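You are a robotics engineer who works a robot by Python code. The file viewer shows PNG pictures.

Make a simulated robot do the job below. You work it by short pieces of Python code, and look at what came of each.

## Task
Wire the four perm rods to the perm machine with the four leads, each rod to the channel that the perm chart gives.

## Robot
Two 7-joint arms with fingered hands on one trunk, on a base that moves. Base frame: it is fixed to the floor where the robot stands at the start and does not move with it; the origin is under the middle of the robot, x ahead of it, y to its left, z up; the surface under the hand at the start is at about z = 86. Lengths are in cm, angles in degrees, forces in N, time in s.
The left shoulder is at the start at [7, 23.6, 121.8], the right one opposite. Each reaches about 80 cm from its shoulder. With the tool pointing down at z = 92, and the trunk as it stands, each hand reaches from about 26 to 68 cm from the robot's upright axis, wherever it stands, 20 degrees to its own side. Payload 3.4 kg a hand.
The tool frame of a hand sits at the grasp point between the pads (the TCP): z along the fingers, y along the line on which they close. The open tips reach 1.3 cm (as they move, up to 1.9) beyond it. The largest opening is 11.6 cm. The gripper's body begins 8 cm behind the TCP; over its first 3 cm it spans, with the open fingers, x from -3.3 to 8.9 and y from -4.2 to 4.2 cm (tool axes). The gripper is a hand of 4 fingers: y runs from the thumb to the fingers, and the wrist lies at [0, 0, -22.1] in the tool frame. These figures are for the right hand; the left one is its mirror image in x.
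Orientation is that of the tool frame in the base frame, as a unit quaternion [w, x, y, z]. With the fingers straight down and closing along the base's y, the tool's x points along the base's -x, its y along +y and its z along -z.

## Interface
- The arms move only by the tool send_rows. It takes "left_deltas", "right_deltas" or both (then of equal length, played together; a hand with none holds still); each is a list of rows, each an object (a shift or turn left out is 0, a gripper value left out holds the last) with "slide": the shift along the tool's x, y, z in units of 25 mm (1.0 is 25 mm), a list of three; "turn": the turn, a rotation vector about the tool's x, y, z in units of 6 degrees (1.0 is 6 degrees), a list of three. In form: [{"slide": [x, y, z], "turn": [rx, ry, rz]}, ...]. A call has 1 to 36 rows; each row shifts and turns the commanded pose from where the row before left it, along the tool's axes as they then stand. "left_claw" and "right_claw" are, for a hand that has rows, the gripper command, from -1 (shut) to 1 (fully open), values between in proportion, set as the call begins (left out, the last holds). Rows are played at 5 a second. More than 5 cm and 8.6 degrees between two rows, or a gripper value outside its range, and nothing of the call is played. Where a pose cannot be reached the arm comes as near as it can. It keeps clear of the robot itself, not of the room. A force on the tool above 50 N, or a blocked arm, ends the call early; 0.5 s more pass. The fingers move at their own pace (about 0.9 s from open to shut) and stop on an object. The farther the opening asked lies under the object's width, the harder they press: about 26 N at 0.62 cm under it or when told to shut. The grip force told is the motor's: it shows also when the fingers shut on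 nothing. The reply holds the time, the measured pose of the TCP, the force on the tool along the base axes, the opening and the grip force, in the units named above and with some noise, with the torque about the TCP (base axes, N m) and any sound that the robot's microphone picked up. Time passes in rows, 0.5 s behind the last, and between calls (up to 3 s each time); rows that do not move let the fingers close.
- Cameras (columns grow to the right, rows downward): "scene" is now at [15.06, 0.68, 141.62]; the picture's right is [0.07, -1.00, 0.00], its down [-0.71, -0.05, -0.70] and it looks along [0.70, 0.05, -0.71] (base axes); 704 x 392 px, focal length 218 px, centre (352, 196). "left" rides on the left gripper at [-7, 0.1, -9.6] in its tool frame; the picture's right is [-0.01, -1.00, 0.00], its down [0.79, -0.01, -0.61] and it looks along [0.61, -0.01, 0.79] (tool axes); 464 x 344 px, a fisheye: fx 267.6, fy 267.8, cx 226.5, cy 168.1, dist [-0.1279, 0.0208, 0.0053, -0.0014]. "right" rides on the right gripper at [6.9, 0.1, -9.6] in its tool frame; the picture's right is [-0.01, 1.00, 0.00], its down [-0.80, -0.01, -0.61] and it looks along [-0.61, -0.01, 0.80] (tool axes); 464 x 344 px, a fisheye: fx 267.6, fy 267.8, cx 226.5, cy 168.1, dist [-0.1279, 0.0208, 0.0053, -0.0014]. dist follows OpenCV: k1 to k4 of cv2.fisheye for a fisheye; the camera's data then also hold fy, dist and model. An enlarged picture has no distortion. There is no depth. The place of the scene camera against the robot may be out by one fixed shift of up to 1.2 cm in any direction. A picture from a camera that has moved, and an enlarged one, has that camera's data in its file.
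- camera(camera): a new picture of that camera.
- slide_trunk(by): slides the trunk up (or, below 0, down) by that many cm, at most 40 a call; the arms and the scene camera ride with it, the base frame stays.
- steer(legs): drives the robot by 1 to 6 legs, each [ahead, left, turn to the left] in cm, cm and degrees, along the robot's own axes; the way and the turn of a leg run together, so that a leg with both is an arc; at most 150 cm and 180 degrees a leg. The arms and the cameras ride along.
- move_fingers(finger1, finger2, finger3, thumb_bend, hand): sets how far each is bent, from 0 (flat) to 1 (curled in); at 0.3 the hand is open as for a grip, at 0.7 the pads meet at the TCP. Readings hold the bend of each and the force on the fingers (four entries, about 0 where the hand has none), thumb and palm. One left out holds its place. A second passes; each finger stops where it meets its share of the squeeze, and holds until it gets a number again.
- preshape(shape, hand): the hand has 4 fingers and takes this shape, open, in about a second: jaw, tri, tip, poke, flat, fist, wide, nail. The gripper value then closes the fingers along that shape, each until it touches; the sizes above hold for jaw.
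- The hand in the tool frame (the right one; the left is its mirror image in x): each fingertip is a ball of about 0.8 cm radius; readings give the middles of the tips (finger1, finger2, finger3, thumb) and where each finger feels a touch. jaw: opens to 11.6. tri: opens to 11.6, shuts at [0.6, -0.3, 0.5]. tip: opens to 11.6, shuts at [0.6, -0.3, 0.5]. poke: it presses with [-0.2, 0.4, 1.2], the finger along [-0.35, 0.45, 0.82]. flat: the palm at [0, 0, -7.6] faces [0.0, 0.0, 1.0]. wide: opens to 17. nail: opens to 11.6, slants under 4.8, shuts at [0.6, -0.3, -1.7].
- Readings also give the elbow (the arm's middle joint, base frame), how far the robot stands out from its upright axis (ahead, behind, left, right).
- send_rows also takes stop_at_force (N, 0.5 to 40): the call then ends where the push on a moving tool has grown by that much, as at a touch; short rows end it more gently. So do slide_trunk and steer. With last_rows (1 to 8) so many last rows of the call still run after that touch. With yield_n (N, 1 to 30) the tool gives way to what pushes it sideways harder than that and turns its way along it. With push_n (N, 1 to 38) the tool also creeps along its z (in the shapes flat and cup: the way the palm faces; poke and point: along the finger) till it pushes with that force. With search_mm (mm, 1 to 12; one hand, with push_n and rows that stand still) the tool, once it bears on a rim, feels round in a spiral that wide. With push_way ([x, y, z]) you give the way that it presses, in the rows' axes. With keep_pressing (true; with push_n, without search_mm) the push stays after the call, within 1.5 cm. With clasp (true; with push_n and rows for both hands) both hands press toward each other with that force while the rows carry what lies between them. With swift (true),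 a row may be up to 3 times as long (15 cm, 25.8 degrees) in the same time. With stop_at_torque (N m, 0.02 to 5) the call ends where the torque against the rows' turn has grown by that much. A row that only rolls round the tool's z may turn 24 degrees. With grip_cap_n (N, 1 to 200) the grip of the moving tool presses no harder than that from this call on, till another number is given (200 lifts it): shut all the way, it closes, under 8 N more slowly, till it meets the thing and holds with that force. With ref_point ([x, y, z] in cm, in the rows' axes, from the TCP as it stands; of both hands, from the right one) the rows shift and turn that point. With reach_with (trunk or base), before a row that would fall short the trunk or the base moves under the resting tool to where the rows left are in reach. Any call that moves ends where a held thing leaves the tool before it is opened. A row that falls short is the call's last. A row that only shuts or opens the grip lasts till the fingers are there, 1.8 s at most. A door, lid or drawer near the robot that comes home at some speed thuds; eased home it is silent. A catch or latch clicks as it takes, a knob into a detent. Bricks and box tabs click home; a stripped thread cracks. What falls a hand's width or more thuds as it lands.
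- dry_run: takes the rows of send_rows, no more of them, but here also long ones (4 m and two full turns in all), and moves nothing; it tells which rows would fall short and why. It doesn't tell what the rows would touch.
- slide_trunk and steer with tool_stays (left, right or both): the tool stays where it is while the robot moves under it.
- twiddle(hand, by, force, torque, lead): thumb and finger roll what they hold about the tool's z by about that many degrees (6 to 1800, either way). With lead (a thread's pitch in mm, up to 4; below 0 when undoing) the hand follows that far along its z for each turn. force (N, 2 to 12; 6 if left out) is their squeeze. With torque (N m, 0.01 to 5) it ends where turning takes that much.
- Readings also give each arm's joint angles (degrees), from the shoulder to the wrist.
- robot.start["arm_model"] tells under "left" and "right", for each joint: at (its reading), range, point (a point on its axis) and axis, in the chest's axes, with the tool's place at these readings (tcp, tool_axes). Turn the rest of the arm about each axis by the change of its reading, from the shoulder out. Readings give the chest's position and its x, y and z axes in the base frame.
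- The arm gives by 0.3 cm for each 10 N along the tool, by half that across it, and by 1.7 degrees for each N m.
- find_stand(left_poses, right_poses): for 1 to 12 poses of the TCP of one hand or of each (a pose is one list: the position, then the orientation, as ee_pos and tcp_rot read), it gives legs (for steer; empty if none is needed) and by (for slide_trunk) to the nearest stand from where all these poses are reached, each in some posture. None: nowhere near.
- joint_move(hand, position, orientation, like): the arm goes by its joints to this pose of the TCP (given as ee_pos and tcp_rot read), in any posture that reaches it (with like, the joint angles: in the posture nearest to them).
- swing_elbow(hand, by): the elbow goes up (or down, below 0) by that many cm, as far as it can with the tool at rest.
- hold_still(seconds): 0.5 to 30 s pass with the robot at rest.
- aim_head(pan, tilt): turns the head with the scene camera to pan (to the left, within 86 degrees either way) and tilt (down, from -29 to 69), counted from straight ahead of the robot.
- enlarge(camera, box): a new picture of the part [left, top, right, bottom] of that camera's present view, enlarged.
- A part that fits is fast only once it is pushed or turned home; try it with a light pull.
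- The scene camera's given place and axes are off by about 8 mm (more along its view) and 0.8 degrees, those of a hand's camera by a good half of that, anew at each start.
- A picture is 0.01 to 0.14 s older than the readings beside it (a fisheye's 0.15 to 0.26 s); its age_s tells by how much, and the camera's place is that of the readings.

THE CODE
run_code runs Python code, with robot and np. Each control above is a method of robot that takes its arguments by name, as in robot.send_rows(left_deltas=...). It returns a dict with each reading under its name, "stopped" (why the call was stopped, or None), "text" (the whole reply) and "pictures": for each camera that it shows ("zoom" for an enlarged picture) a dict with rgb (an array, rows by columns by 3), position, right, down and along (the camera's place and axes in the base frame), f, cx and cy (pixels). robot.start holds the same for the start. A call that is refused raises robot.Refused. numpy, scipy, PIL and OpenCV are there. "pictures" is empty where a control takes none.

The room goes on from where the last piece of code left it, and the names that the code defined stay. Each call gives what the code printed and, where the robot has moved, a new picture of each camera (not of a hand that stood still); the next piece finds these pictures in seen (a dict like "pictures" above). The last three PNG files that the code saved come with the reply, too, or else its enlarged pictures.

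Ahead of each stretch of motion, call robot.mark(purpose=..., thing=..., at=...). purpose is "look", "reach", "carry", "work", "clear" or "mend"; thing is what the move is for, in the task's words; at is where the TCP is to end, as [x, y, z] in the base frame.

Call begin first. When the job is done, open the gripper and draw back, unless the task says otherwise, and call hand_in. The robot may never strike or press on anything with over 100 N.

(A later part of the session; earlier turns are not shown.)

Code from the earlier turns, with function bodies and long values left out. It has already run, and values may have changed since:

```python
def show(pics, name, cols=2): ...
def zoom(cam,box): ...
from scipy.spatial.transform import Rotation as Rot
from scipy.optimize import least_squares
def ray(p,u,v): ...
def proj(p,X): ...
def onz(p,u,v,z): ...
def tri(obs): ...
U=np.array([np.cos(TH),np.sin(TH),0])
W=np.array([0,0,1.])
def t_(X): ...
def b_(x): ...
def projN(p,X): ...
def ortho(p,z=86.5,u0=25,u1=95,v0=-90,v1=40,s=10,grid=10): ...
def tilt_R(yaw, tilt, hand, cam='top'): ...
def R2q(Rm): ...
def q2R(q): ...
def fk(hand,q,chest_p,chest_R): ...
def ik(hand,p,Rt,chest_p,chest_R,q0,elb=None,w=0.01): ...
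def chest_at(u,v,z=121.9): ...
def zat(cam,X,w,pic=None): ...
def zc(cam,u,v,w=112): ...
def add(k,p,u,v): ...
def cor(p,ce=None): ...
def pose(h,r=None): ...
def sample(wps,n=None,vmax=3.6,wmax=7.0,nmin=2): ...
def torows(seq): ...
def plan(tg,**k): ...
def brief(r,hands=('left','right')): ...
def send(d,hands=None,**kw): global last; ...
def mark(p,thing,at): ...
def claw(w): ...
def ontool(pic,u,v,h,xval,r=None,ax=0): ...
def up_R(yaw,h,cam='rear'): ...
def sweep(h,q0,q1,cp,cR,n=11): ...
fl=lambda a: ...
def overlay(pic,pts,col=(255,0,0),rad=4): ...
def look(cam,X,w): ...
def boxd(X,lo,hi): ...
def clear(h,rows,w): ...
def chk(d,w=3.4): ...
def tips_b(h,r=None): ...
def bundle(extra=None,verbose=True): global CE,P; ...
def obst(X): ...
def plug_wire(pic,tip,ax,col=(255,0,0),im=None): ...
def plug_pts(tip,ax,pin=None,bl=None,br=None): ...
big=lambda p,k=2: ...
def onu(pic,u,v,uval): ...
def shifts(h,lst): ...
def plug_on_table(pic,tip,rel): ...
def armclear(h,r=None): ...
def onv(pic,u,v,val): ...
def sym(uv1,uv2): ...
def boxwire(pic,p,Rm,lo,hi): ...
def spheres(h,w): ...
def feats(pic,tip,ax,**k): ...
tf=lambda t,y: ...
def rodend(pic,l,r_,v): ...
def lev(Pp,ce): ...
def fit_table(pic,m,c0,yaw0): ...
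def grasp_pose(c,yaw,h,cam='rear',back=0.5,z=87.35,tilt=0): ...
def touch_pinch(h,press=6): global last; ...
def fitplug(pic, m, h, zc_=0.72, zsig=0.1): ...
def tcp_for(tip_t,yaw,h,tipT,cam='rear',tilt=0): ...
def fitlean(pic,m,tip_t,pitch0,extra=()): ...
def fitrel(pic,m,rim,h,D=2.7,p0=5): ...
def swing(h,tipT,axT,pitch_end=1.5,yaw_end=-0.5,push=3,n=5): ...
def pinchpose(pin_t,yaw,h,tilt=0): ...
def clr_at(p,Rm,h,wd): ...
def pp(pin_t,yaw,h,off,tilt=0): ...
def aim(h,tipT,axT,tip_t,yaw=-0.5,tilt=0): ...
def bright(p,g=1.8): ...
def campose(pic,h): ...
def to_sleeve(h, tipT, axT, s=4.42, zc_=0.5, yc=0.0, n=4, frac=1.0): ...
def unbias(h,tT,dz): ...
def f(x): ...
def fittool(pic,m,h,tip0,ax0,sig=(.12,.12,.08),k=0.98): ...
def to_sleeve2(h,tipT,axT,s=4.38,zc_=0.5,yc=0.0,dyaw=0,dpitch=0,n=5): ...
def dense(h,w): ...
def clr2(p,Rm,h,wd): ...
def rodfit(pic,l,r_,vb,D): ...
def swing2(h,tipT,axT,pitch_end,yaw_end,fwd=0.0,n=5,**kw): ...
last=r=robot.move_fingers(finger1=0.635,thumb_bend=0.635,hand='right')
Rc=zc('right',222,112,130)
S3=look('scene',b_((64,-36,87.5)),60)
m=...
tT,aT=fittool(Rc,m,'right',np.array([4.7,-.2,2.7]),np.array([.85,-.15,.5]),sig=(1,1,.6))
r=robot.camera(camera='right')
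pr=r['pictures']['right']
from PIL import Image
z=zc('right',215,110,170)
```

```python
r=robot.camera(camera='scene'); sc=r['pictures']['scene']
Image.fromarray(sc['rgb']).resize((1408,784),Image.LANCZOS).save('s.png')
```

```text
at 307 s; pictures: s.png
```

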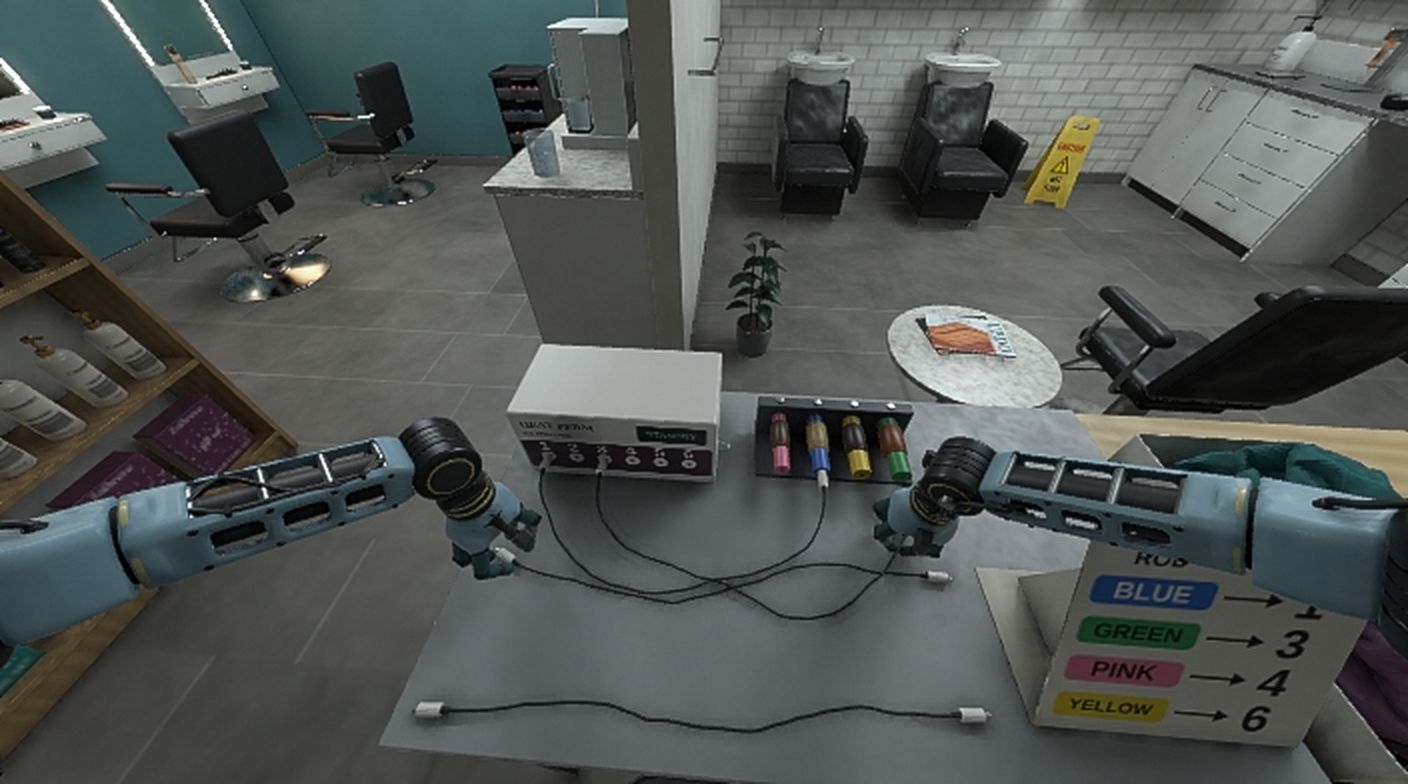

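```python
import os
import linecache
p,Rm=pose('right');fp=t_(p+Rm@np.array([1.9,0,.5]));print('front',fp,'rear',t_(p+Rm@np.array([-1.9,0,.5])))
R2=tilt_R(-9,2.5,'right','top');f2=np.array([fp[0]+.05,fp[1]-.12,87.47]);p2=b_(f2)-R2@np.array([1.9,0,.5]);print(t_(p2),'rear',t_(p2+R2@np.array([-1.9,0,.5])))
d=plan({'right':[(p2,R2)]},n=4);chk(d,2.1)
mark('mend','fallen rod plug of the lead',p2)
r=send(d,stop_at_force=4);armclear('right')
Rc=zc('right',218,115,170);show([big(bright(Rc,1.3),2)],'b.png',1)
```

```text
front [ 64.36 -35.95  88.22] rear [ 60.76 -34.89  87.61]
[ 62.51 -35.77  87.89] rear [ 60.66 -35.47  87.3 ]
right 4 rows; clearance {'rods': (3.3, 'camera', 3), 'chart': (8.7, 'wrist', 2), 'table': (0.5, 'tip', 2)}
every row is in reach
t 307.9 stopped None
right tcp [ 62.49 -35.6   87.85] z [ 0.04 -0.01 -1.  ] y [-0.16 -0.99  0.  ] F [-0.09  0.35  0.1 ] T [ 0.03 -0.    0.  ] w 2.21 grip 0.0
   tips [[1.93, 1.8, 0.44], [-1.93, 0.81, 0.51], [-1.9, -0.82, 0.47], [1.72, -1.95, 0.45]] ff [0.0, 0.0, 0.1, 0.0, 0.0, 0.1] bend [0.63, 0.7, 0.7, 0.63]
   q [78.3, 47.9, -114.9, 86.7, -99.7, 54.8, -37.1] elbow [ 40.8  -50.84 126.98]
  | right joints allow a turn about the tool's z of: [210.0, -130.0]
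  | chest position: [16.63, -2.65, 132.57]
  | stops so far: 1, the hardest at 54 N
forearm axis to chart 6.9
at 308 s; pictures: scene, right, b.png
```

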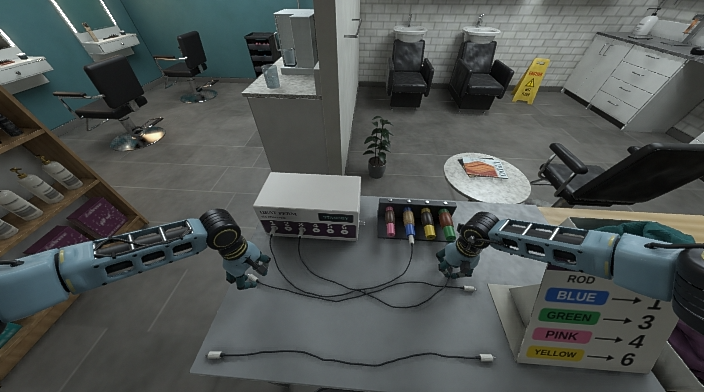

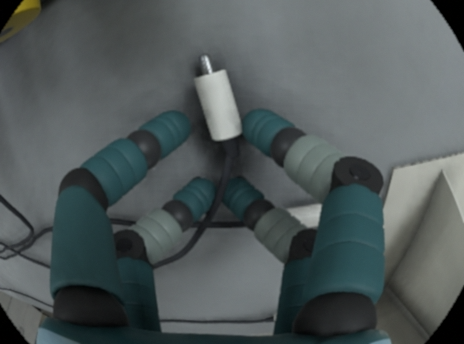

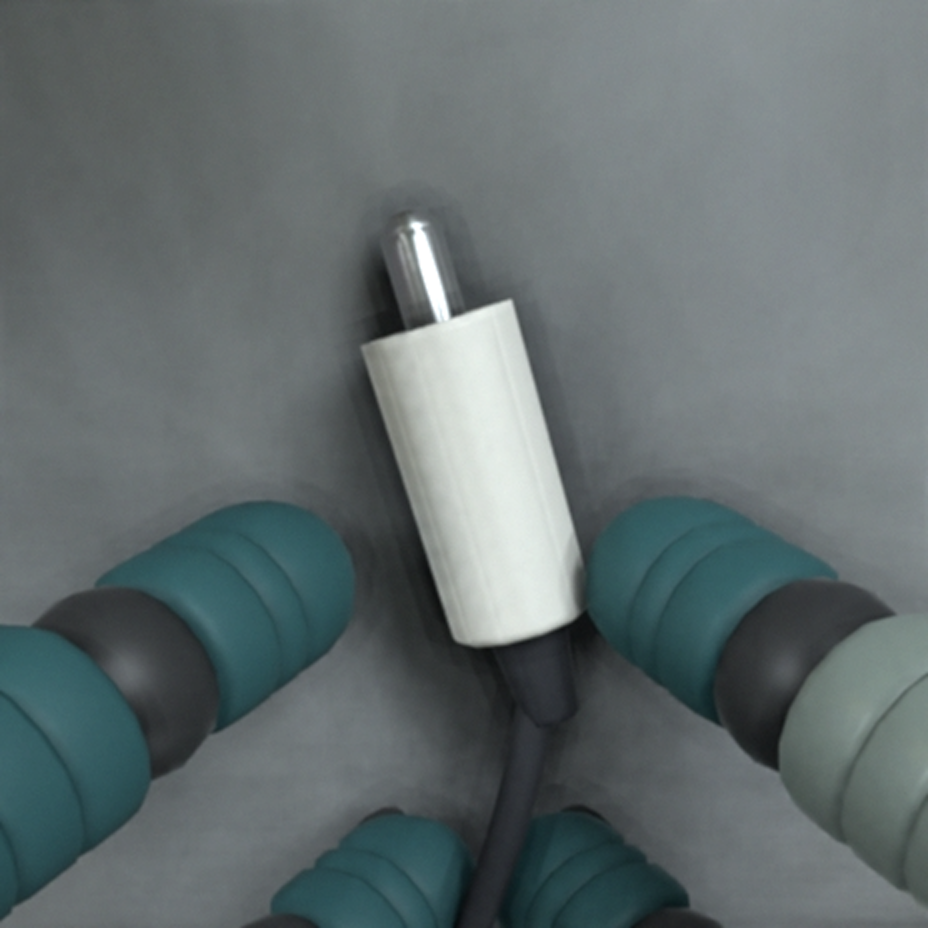

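```python
m=dict(pin_v=211/2,pin_u=422/2,front_v=298/2,front_l=361/2,front_r=514/2,back_v=647/2,back_l=452/2,back_r=586/2,rel_v=727/2,rel_u=550/2)
tT,aT=fittool(Rc,m,'right',np.array([4.9,-.3,1.6]),np.array([.9,-.2,.3]),sig=(1,1,.3))
print('rear face',tT-3.7*aT,'at x=1.9',tT-aT*(tT[0]-1.9)/aT[0])
```

```text
tipT [ 4.74 -0.34  1.61] axT [ 0.93 -0.24  0.28] world pitch -14.3 yaw 5.3 res [ 0.2 -2.7  0.2  1.6  1.4 -0.5 -0.7  2.1  0.  -1.7 -0.2 -0.   0. ]
  tip [ 67.41 -36.05  86.49] sleeve in tool [0.75 0.69 0.39] sleeve [ 63.26 -36.43  87.55]
rear face [1.3  0.54 0.56] at x=1.9 [1.9  0.39 0.74]
at 308 s; pictures: fit.png
```

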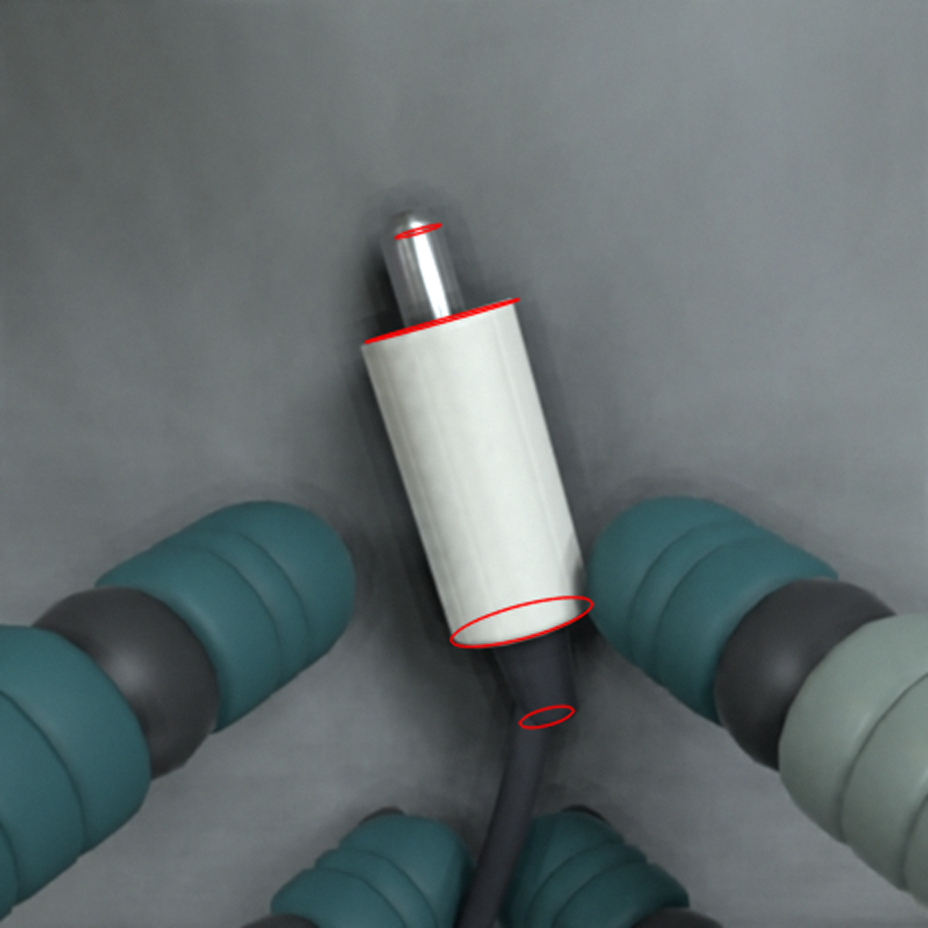

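```python
r=send({'right_deltas':[{'turn':[0,-1.6/6,0]},{'turn':[0,-1.6/6,0]}]},ref_point=[-1.9,0,.3])
p,Rm=pose('right');print('front',t_(p+Rm@np.array([1.9,0,.46])))
Rc=zc('right',218,115,170);show([big(bright(Rc,1.3),2)],'b.png',1)
```

```text
t 308.8 stopped None
right tcp [ 62.53 -35.77  87.92] z [-0.01  0.   -1.  ] y [-0.16 -0.99 -0.  ] F [ 0.66 -0.55  0.7 ] T [0.03 0.01 0.02] w 2.21 grip 0.0
   tips [[1.93, 1.8, 0.44], [-1.93, 0.81, 0.51], [-1.9, -0.82, 0.47], [1.72, -1.95, 0.45]] ff [0.1, 0.0, 0.0, 0.0, 0.0, 0.0] bend [0.63, 0.7, 0.7, 0.63]
   q [77.6, 46.4, -113.7, 83.0, -95.0, 57.0, -41.5] elbow [ 41.61 -49.48 126.99]
  | right joints allow a turn about the tool's z of: [210.0, -130.0]
  | chest position: [16.62, -2.66, 132.57]
  | stops so far: 1, the hardest at 54 N
front [ 64.4  -36.07  87.43]
at 309 s; pictures: scene, right, b.png
```

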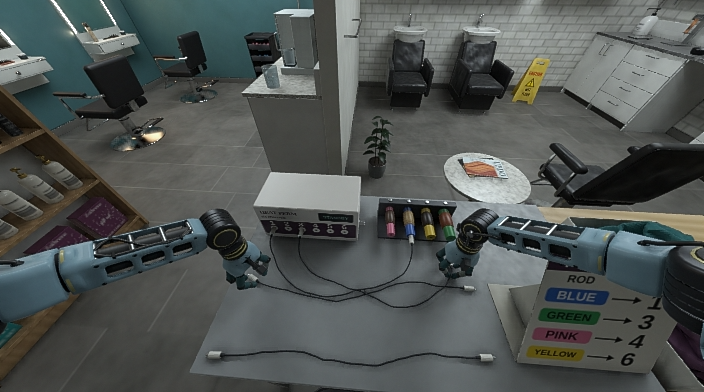

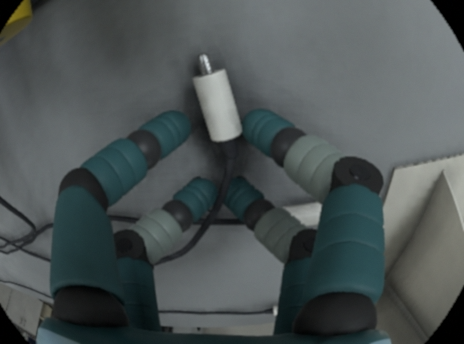

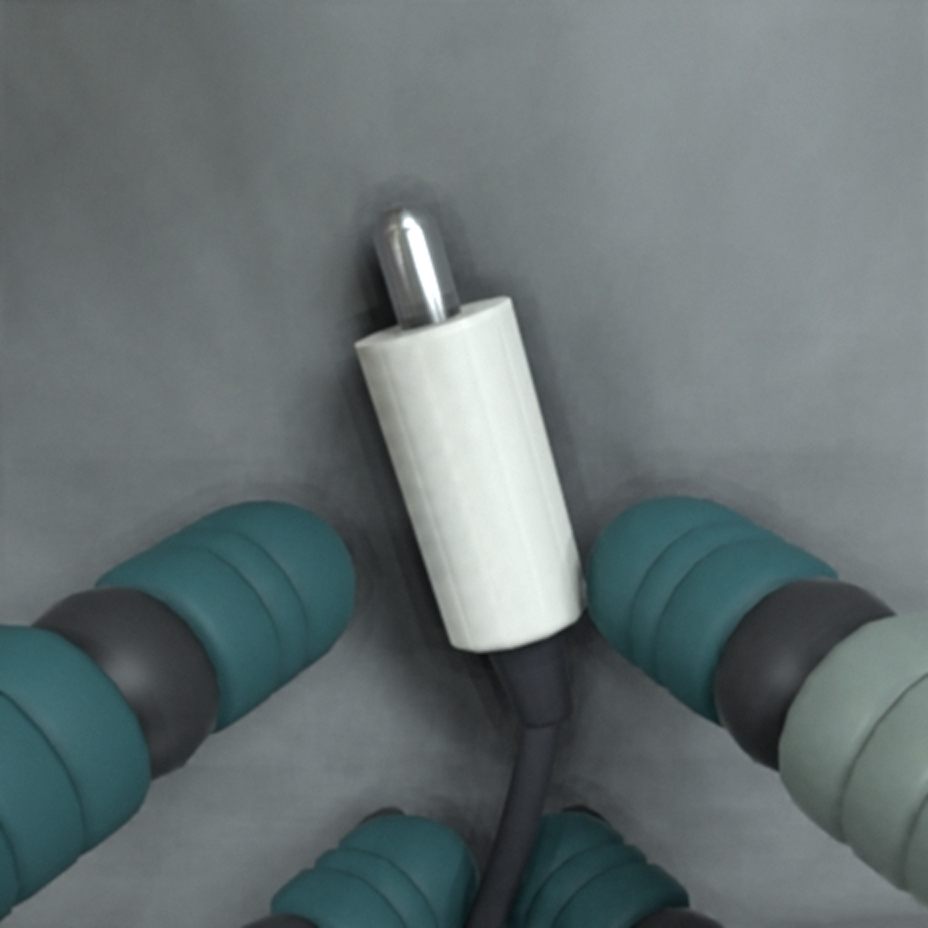

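```python
m=dict(pin_v=207/2,pin_u=416/2,front_v=296/2,front_l=355/2,front_r=512/2,back_v=653/2,back_l=448/2,back_r=582/2,rel_v=729/2,rel_u=545/2)
tT,aT=fittool(Rc,m,'right',np.array([4.8,-.3,1.3]),np.array([.9,-.2,.3]),sig=(1,1,.3))
print('rear face',tT-3.7*aT,'at x=1.9',tT-aT*(tT[0]-1.9)/aT[0])
```

```text
tipT [ 4.86 -0.33  1.28] axT [ 0.95 -0.23  0.22] world pitch -13.5 yaw 4.9 res [ 0.1 -2.4  0.6  1.3  1.3 -0.7 -1.   2.4 -0.  -1.5  0.1 -0.  -0.1]
  tip [ 67.43 -36.13  86.45] sleeve in tool [0.78 0.67 0.34] sleeve [ 63.27 -36.48  87.45]
rear face [1.35 0.53 0.47] at x=1.9 [1.9  0.39 0.6 ]
at 309 s; pictures: fit.png
```

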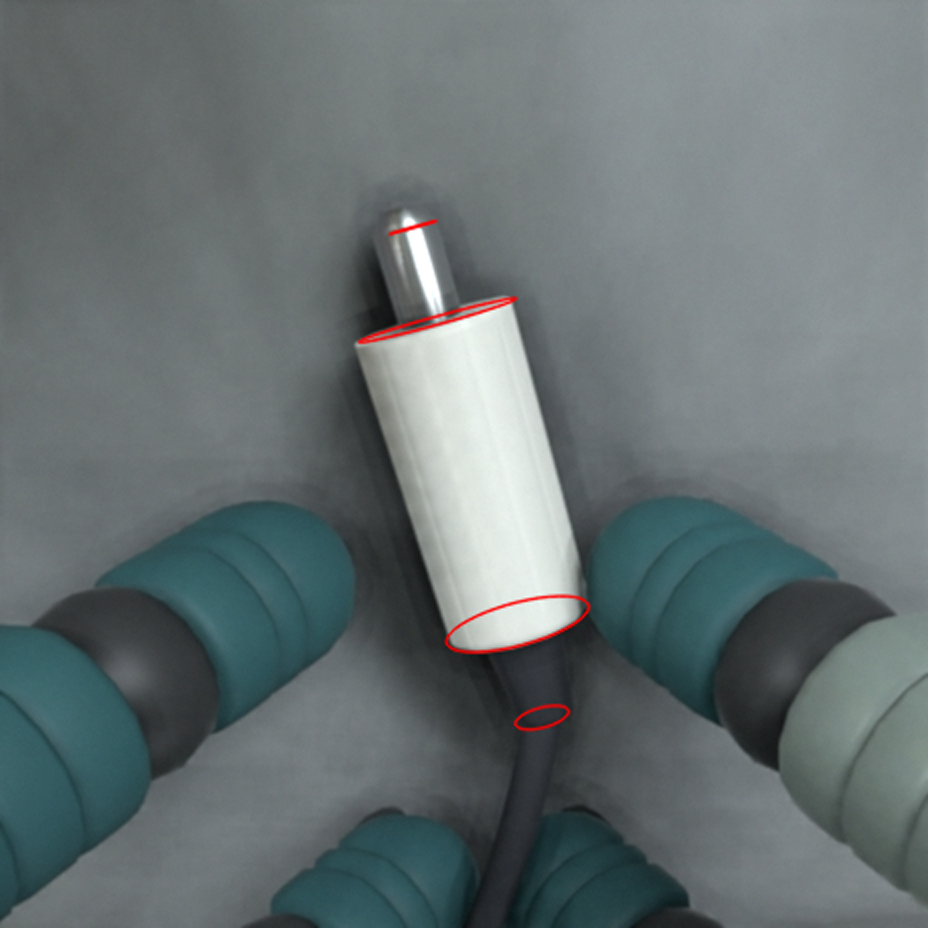

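```python
last=r=robot.move_fingers(finger1=0.74,thumb_bend=0.735,hand='right');brief(r,['right'])
Rd=zc('right',218,115,170);show([big(bright(Rd,1.3),2)],'b.png',1)
```

```text
t 310.3 stopped None
right tcp [ 62.56 -35.78  87.9 ] z [-0.01  0.   -1.  ] y [-0.16 -0.99 -0.  ] F [-0.61 -0.53  3.1 ] T [ 0.03 -0.04 -0.04] w 0.01 grip 0.0
   tips [[1.9, 1.35, 0.49], [-1.93, 0.81, 0.51], [-1.9, -0.82, 0.47], [1.92, 0.34, -0.25]] ff [0.0, 0.0, 0.0, 0.0, 0.1, 0.0] bend [0.66, 0.7, 0.7, 0.8]
   q [77.6, 46.4, -113.8, 82.9, -95.0, 57.0, -41.5] elbow [ 41.61 -49.48 126.99]
  | left_mean force: [-0.19, 0.08, -0.08]
  | right_mean force: [0.06, 0.13, 0.39]
  | chest position: [16.65, -2.66, 132.57]
  | stops so far: 1, the hardest at 54 N
at 310 s; pictures: scene, right, b.png
```

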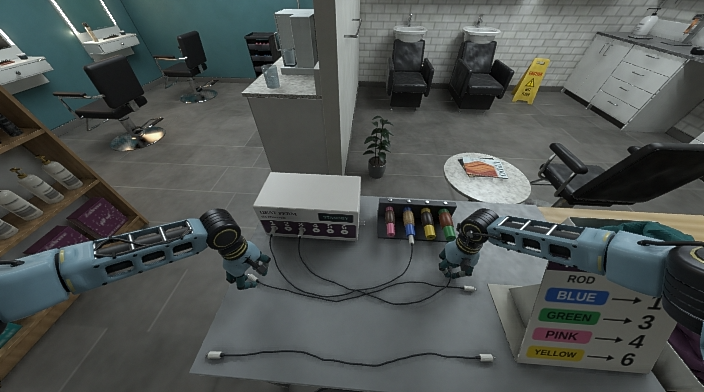

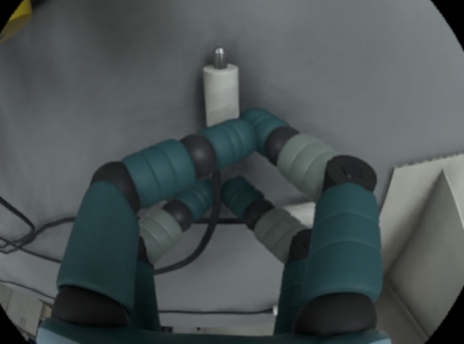

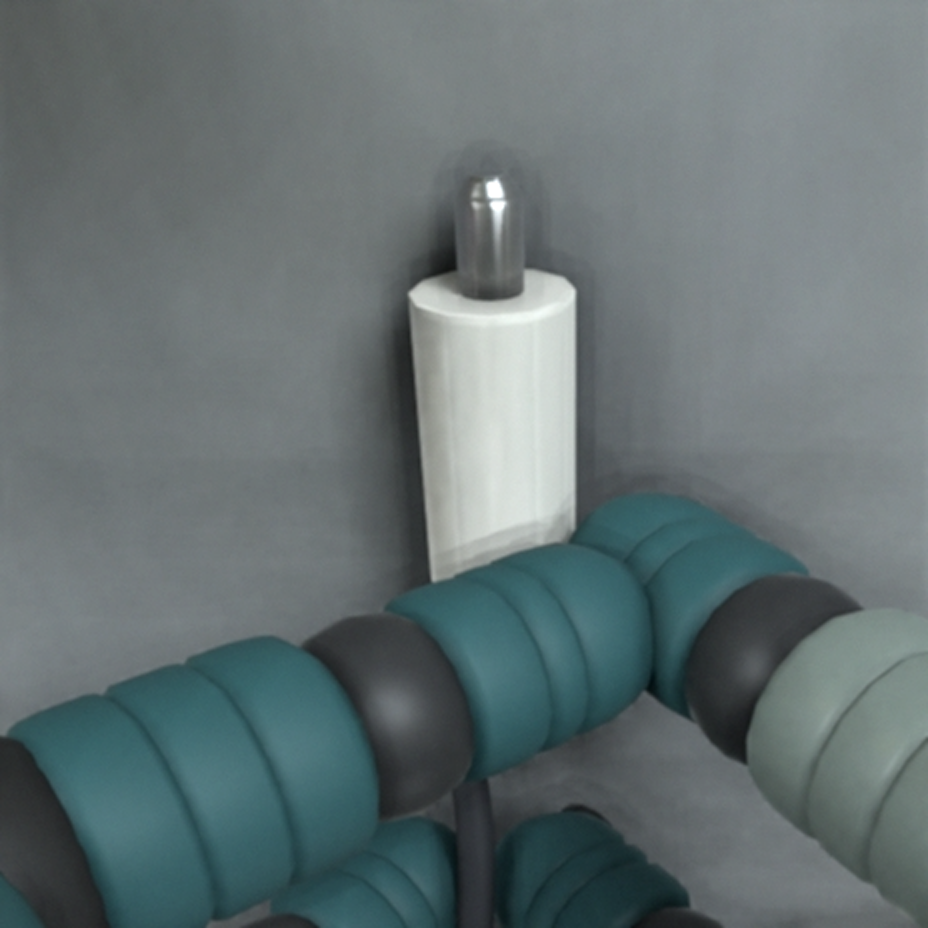

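```python
mark('mend','fallen rod plug of the lead',pose('right')[0]+W*.35)
r=send({'right_deltas':shifts('right',[(0.05,-.05,.3),(0.05,-.05,.1)])},right_claw=claw(2.2))
Ra=zc('right',215,125,150);show([big(bright(Ra,1.3),2)],'b.png',1)
```

```text
t 311.3 stopped None
right tcp [ 62.76 -35.72  88.19] z [-0.01  0.   -1.  ] y [-0.16 -0.99 -0.  ] F [0.41 0.28 0.  ] T [-0.   -0.01  0.01] w 2.37 grip 0.0
   tips [[1.86, 1.9, 0.56], [-1.86, 1.98, 0.52], [-1.87, -2.02, 0.33], [1.92, -2.02, 0.5]] ff [0.0, 0.0, 0.1, 0.0, 0.2, 0.0] bend [0.62, 0.62, 0.62, 0.62]
   q [78.0, 46.6, -113.6, 83.2, -94.8, 57.5, -41.6] elbow [ 41.43 -49.84 126.97]
  | right joints allow a turn about the tool's z of: [210.0, -130.0]
  | chest position: [16.6, -2.66, 132.57]
  | stops so far: 1, the hardest at 54 N
at 311 s; pictures: scene, right, b.png
```

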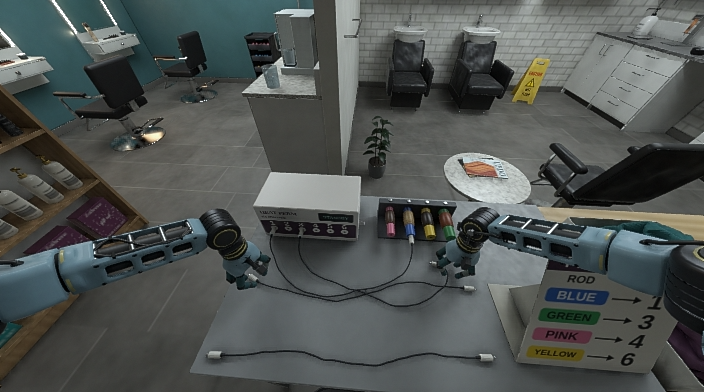

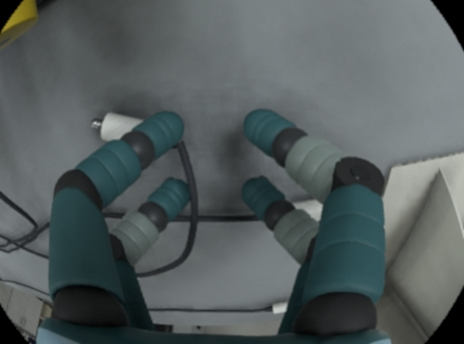

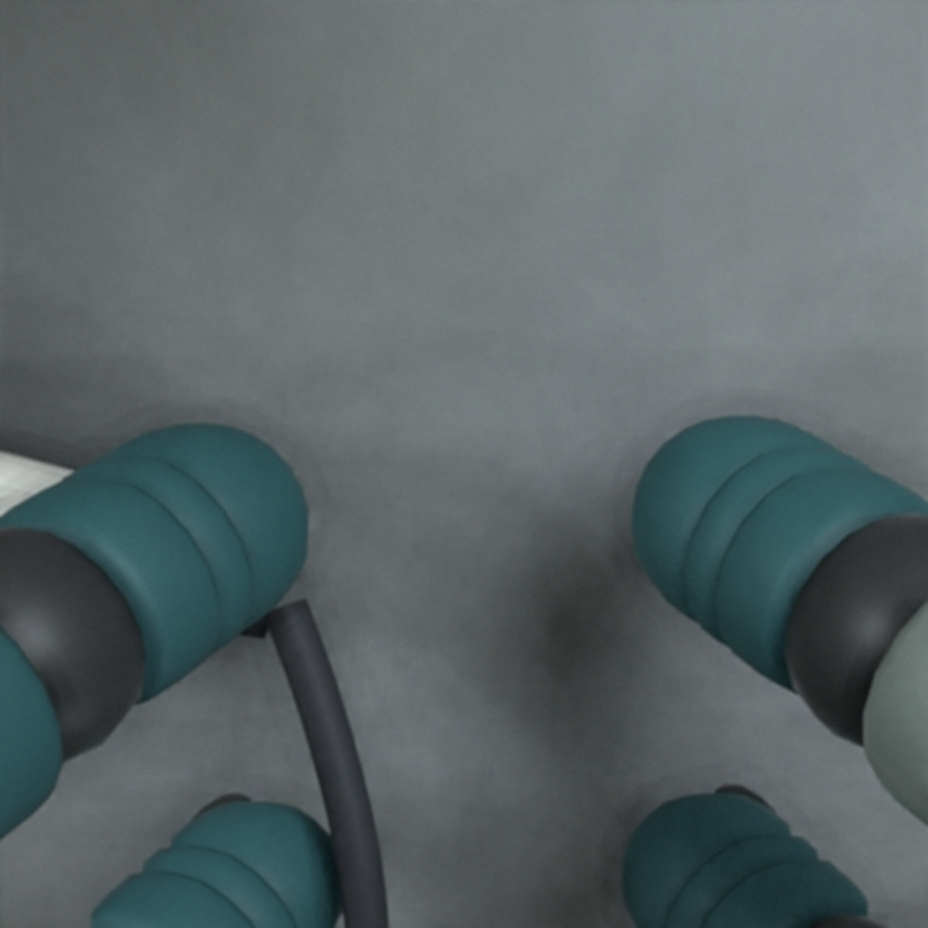

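```python
Ra=zc('right',140,135,130)
Sz=look('scene',b_((64,-33,86.7)),90)
show([big(bright(Ra,1.3),2)],'a.png',1);show([Sz],'b.png',1)
```

```text
at 312 s; pictures: a.png, b.png
```

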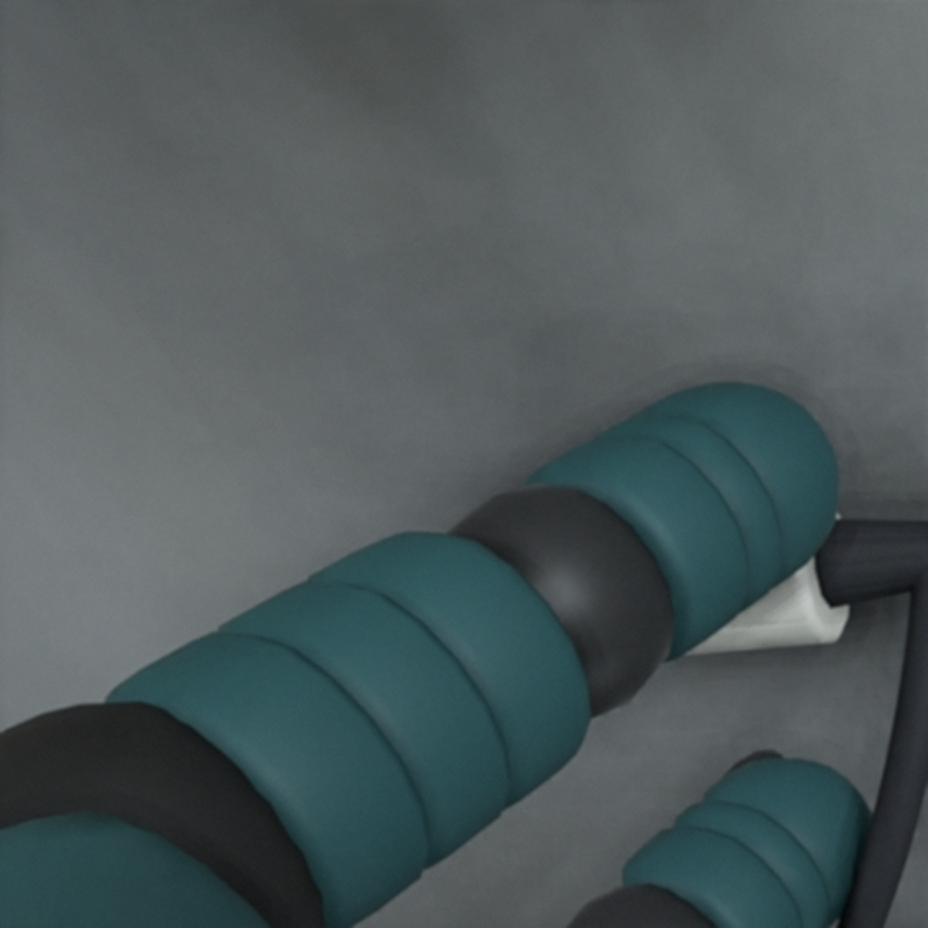

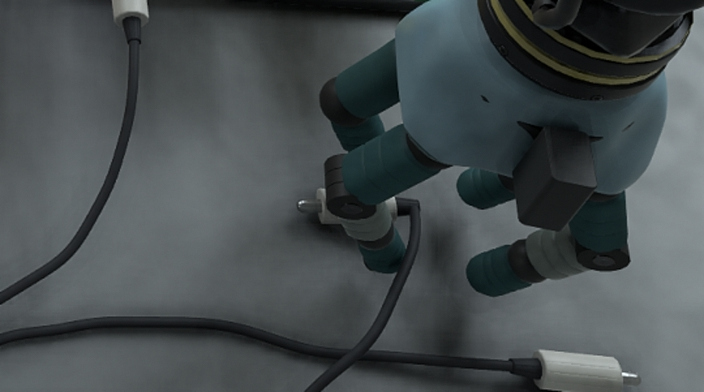

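```python
Sz2=look('scene',b_((63,-33,86.7)),90)
rr=robot.camera(camera='right')['pictures']['right'];rr['cam']='right'
show([big(bright(rr,1.3),2)],'a.png',1);show([Sz2],'b.png',1)
c,yw=plug_on_table(Sz,(297,206),(418,207))
print(t_(onz(cor(Sz),640,379,86.7)),t_(onz(cor(Sz),512,367,86.7)))
```

```text
plug centre [ 63.52 -33.28  86.7 ] yaw 93.3 len 4.91
[ 57.2  -42.44  86.7 ] [ 57.34 -37.73  86.7 ]
at 312 s; pictures: a.png, b.png
```

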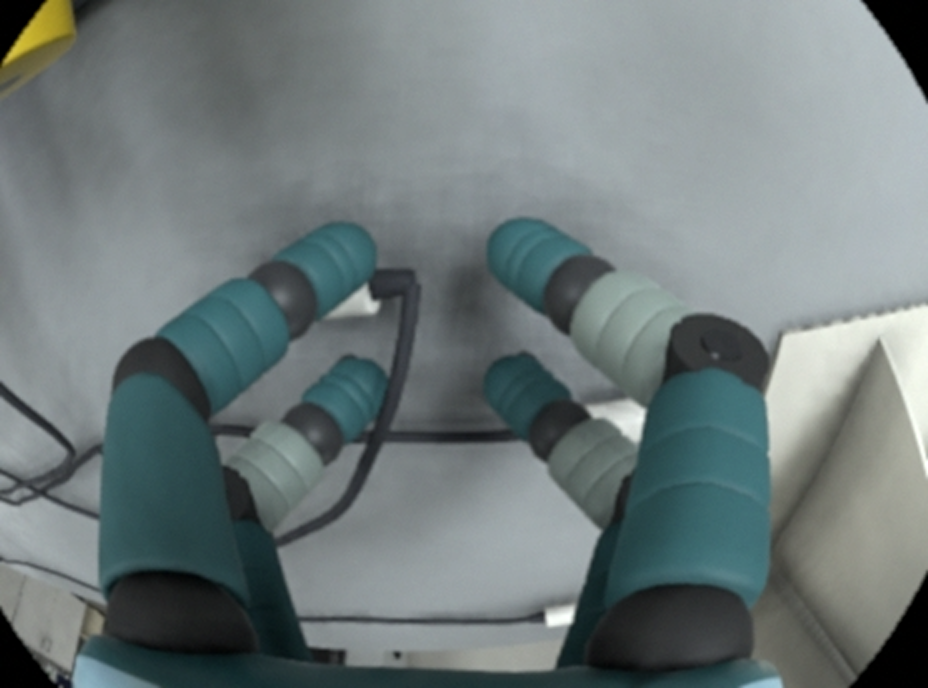

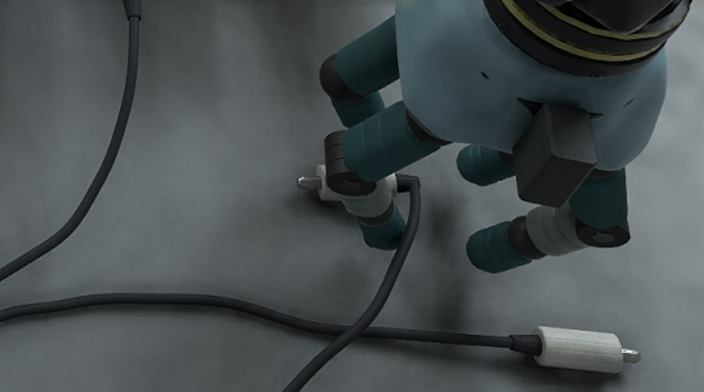

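```python
p,Rm=pose('right')
def tri2(a,pa,b,pb):
    A=cor(a);B=cor(b)
    o=least_squares(lambda X:np.r_[proj(A,X)-pa,(proj(B,X)-pb)/3],p);return o.x,o.fun
X,res=tri2(rr,np.array([411,282])/2,Sz2,np.array([414,184]));print('sleeve end',t_(X),Rm.T@(X-p),res)
# cord near finger3: intersect the hand-camera rays with the scene-camera cord line
S=np.array([(416,200),(413,220),(406,245),(396,270),(384,297),(368,322),(345,345)])
for uv in [(408,320),(401,360),(392,400),(376,440),(358,485)]:
    best=None
    for z in np.arange(86,90,.02):
        X=onz(cor(rr),uv[0]/2,uv[1]/2,z);q=proj(cor(Sz2),X)
        dd=min(np.linalg.norm(q-(S[i]+(S[i+1]-S[i])*t)) for i in range(len(S)-1) for t in np.linspace(0,1,20))
        if best is None or dd<best[0]: best=(dd,X)
    print(uv,round(best[0],1),t_(best[1]),Rm.T@(best[1]-p))
```

```text
sleeve end [ 63.49 -35.38  87.01] [ 0.67 -0.44  1.17] [ 0.17  0.06 -0.4  -0.14]
(408, 320) 2.2 [ 62.65 -35.14  87.3 ] [-0.19 -0.55  0.89]
(401, 360) 0.2 [ 61.85 -34.82  87.76] [-1.03 -0.75  0.44]
(392, 400) 1.2 [ 60.52 -34.26  87.7 ] [-2.43 -1.09  0.52]
(376, 440) 0.1 [ 60.76 -34.04  89.24] [-2.26 -1.34 -1.02]
(358, 485) 0.2 [ 58.49 -32.83  88.84] [-4.68 -2.19 -0.59]
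at 312 s; pictures: none, as the robot has not moved
```

```python
CF={'left':('under',1.9),'right':('under',-1.9)}
def gpose(c,yaw,h,back=.6,z=87.9,tilt=-2):
    Rm=tilt_R(yaw,tilt,h,CF[h][0]);y=np.radians(yaw);t=np.array(c,float)-back*np.array([np.cos(y),np.sin(y),0])
    t=t-t_(Rm@np.array([CF[h][1],0,.5]));t[2]=z;return b_(t),Rm
p,Rm=pose('right')
g,Rg=gpose((63.5,-33.25,86.7),93,'right',z=89.2)
print(t_(g),clr2(g-W*1.8,Rg,'right',2.2))
rz=lambda a:Rm@Rot.from_rotvec([0,0,np.radians(a)]).as_matrix()
w=[(p+b_((.05,.3,.7)),rz(6)),(p+b_((.3,.3,1.9)),rz(22)),(g+W*.9,rz(58)),(g,Rg)]
d=plan({'right':w},vmax=1.2,wmax=7.5);chk(d,2.2)
print([clr2(a,b,'right',2.2) for a,b in w]);print(max(np.linalg.norm(x.get('turn',[0]))*6 for x in d['right_deltas']))
print(robot.dry_run(**d)['text'])
```

```text
[ 63.63 -35.73  89.2 ] {'pink': 13.92, 'blue': 7.5, 'yellow': 1.9, 'green': 1.19}
right 14 rows; clearance {'rods': (1.1, 'knuckle', 9), 'chart': (8.4, 'camera', 13), 'table': (1.1, 'tip', 0)}
every row is in reach
[{'pink': 12.08, 'blue': 6.53, 'yellow': 4.26, 'green': 3.67}, {'pink': 12.27, 'blue': 6.65, 'yellow': 2.88, 'green': 4.22}, {'pink': 12.7, 'blue': 6.56, 'yellow': 2.51, 'green': 1.05}, {'pink': 13.94, 'blue': 7.49, 'yellow': 1.89, 'green': 1.19}]
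6.5128378195575545
every row is in reach
right fingertips at the last pose, as now bent (base frame): [[70.8, -15.5, 88.8], [69.3, -11.9, 88.7], [72.9, -10.5, 88.7], [74.3, -14.0, 88.8]]
at 312 s; pictures: scene
```

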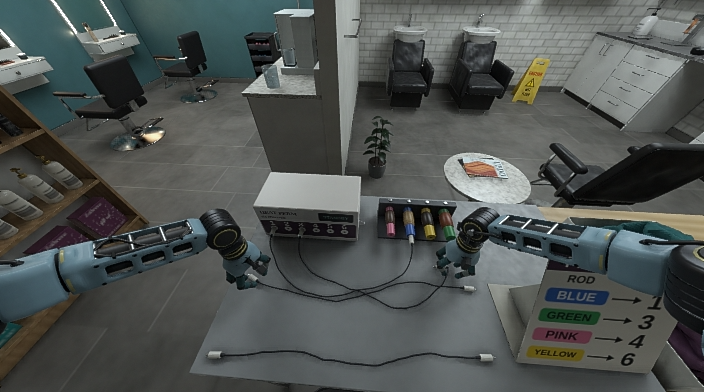

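```python
w[2]=(g+W*.9-U*.6,rz(58))
d=plan({'right':w},vmax=1.2,wmax=8.2)
mark('mend','fallen rod plug of the lead',g-W*1.8)
r=send(d,stop_at_force=None) if False else send(d);armclear('right')
Ra=zc('right',226,205,150);show([big(bright(Ra,1.2),2)],'b.png',1)
```

```text
t 315.7 stopped None
right tcp [ 63.53 -35.89  89.28] z [ 0.   -0.04 -1.  ] y [-1.   -0.06 -0.  ] F [ 0.31 -0.32 -0.5 ] T [-0.03  0.   -0.02] w 2.3 grip 0.0
   tips [[1.86, 1.9, 0.56], [-1.86, 1.98, 0.52], [-1.87, -2.02, 0.33], [1.99, -1.89, 0.5]] ff [0.0, 0.1, 0.0, 0.0, 0.1, 0.1] bend [0.62, 0.62, 0.62, 0.62]
   q [78.6, 46.2, -112.1, 83.7, -97.6, 60.3, 38.2] elbow [ 41.56 -49.63 127.48]
  | right joints allow a turn about the tool's z of: [130.0, -210.0]
  | chest position: [16.69, -2.82, 132.46]
  | stops so far: 1, the hardest at 54 N
forearm axis to chart 7.9
at 316 s; pictures: scene, right, b.png
```

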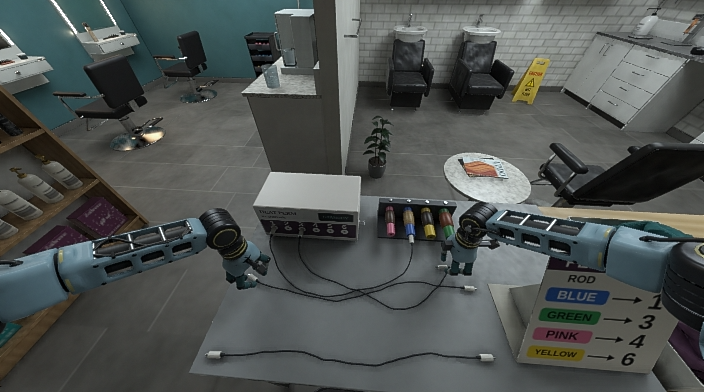

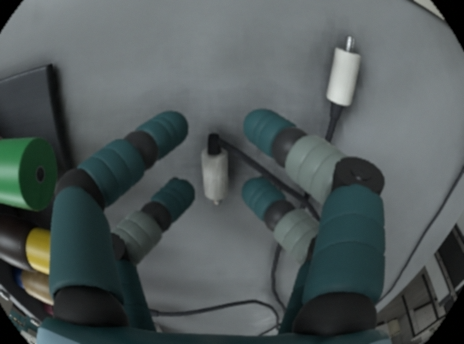

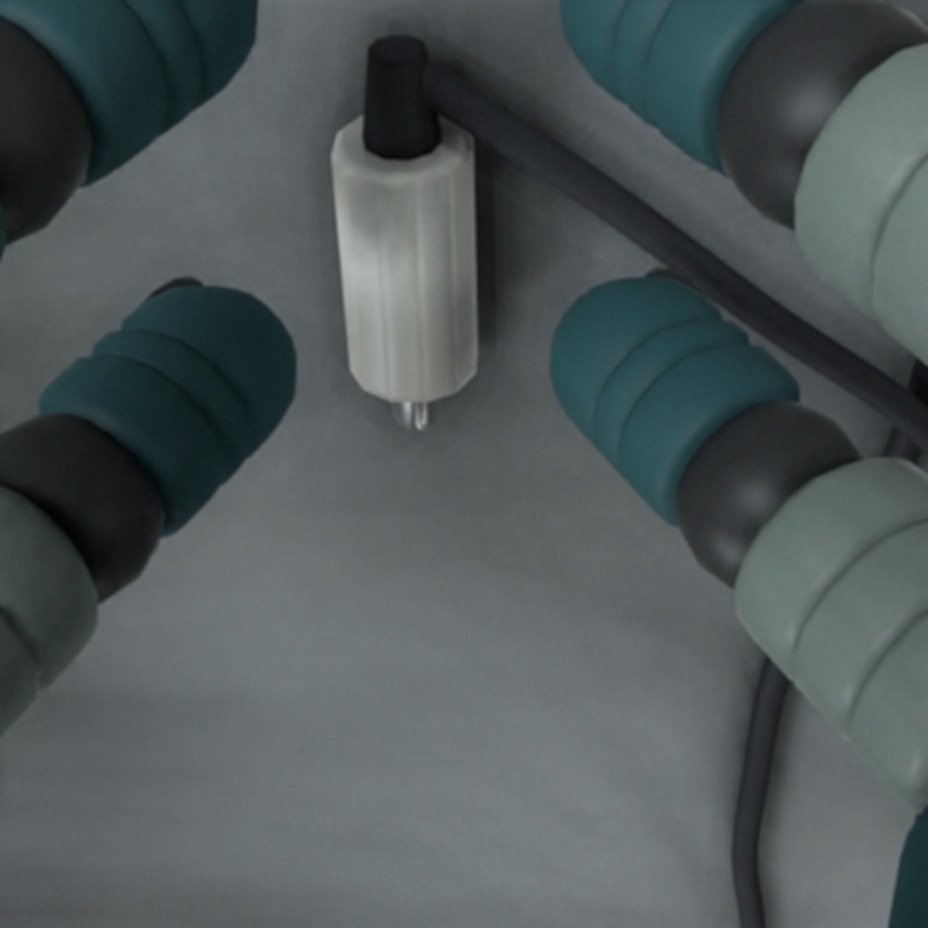

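```python
m=dict(pin_v=431/2,pin_u=412/2,front_v=401/2,front_l=349/2,front_r=478/2,back_l=331/2,back_r=474/2,rel_v=36/2,rel_u=397/2)
c,yw=fit_table(Ra,m,(63.5,-33.3),93)
p,Rm=pose('right')
g,Rg=gpose(c,yw,'right',z=87.43)
for uv in [(435,78),(520,135),(600,195),(700,270),(800,345),(920,425)]:
    X=onz(cor(Ra),uv[0]/2,uv[1]/2,86.25);print(t_(X),Rg.T@(X-g))
tT,aT=fittool(Ra,m,'right',np.array([-4.6,0,2.6]),np.array([-1,0.01,0]),sig=(1,1,1))
print(t_(g))
```

```text
centre [ 63.56 -33.86] yaw 93.3 [-1.7  1.2  2.1 -0.8 -0.6 -0.5  0.2 -0.3  0.4]
[ 63.34 -35.72  86.25] [-0.68  0.32  1.16]
[ 62.47 -35.1   86.25] [-1.35  1.16  1.13]
[ 61.59 -34.41  86.25] [-2.09  1.99  1.11]
[ 60.43 -33.49  86.25] [-3.08  3.11  1.07]
[ 59.17 -32.49  86.25] [-4.14  4.3   1.04]
[ 57.56 -31.35  86.25] [-5.37  5.85  0.99]
tipT [-4.43 -0.15  2.25] axT [-1.    0.   -0.09] world pitch 3.0 yaw 93.4 res [-0.4  1.   0.8 -0.2 -0.9  0.4 -0.7 -0.3  0.3  0.2 -0.2 -0.3]
  tip [ 63.43 -31.6   86.79] sleeve in tool [-0.15 -0.15  2.64] sleeve [ 63.69 -35.89  86.56]
[ 63.7  -36.34  87.43]
at 316 s; pictures: fit.png
```

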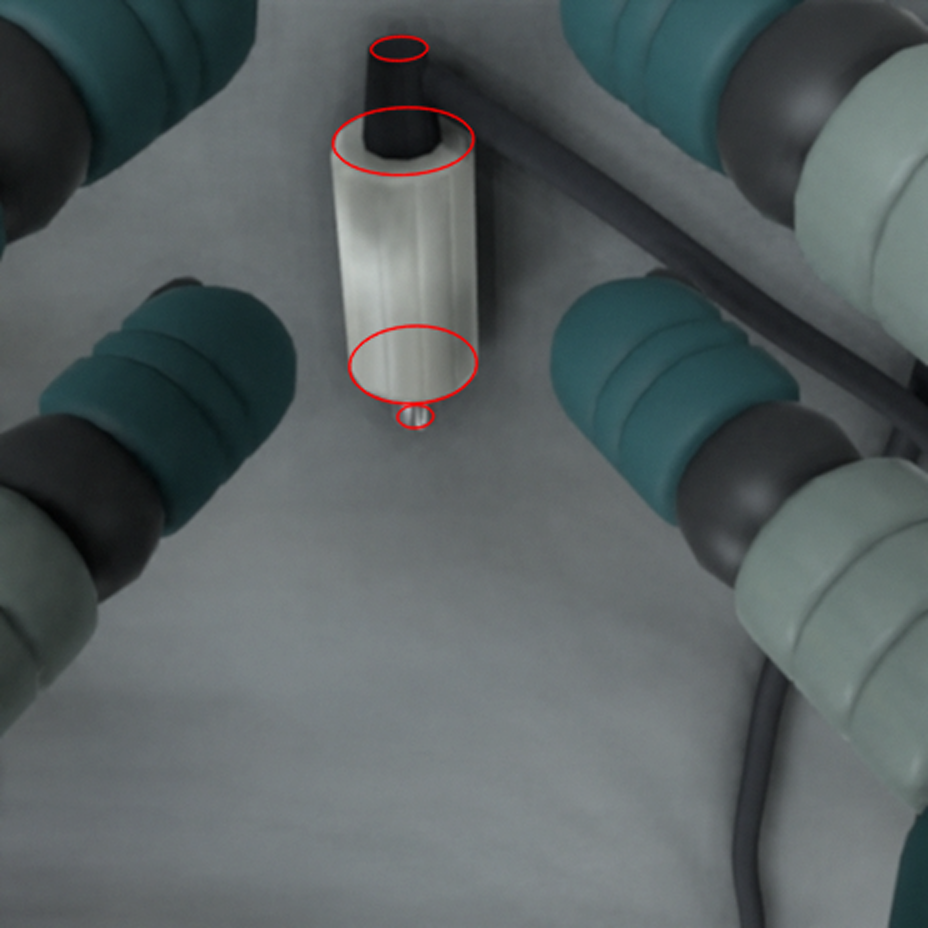

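```python
g,Rg=gpose(c,93.3,'right',back=-.3,z=87.9,tilt=-2);print(t_(g),clr2(g-W*.5,Rg,'right',1.9))
d=plan({'right':[(g+W*.8,Rg),(g,Rg)]},n=4);chk(d,1.9)
r=send(d,right_claw=claw(1.9))
Ra=zc('right',222,195,130);show([big(bright(Ra,1.2),2)],'b.png',1)
```

```text
[ 63.65 -35.44  87.9 ] {'pink': 13.62, 'blue': 7.21, 'yellow': 1.77, 'green': 1.2}
right 4 rows; clearance {'rods': (1.4, 'knuckle', 3), 'chart': (8.5, 'camera', 0), 'table': (0.5, 'tip', 3)}
every row is in reach
t 316.9 stopped None
right tcp [ 63.56 -35.37  87.76] z [ 0.   -0.04 -1.  ] y [-1.   -0.06  0.  ] F [ 0.32 -0.   -1.4 ] T [0. 0. 0.] w 1.85 grip 0.1
   tips [[1.83, 1.69, 0.5], [-1.91, 1.76, 0.5], [-1.93, -1.6, 0.45], [1.83, -1.64, 0.42]] ff [0.0, 0.1, 0.0, 0.1, 0.1, 0.1] bend [0.64, 0.64, 0.64, 0.64]
   q [76.8, 44.2, -112.1, 81.3, -97.8, 59.1, 38.2] elbow [ 42.07 -49.11 126.36]
  | right joints allow a turn about the tool's z of: [130.0, -210.0]
  | chest position: [16.7, -2.81, 132.46]
  | stops so far: 1, the hardest at 54 N
at 317 s; pictures: scene, right, b.png
```

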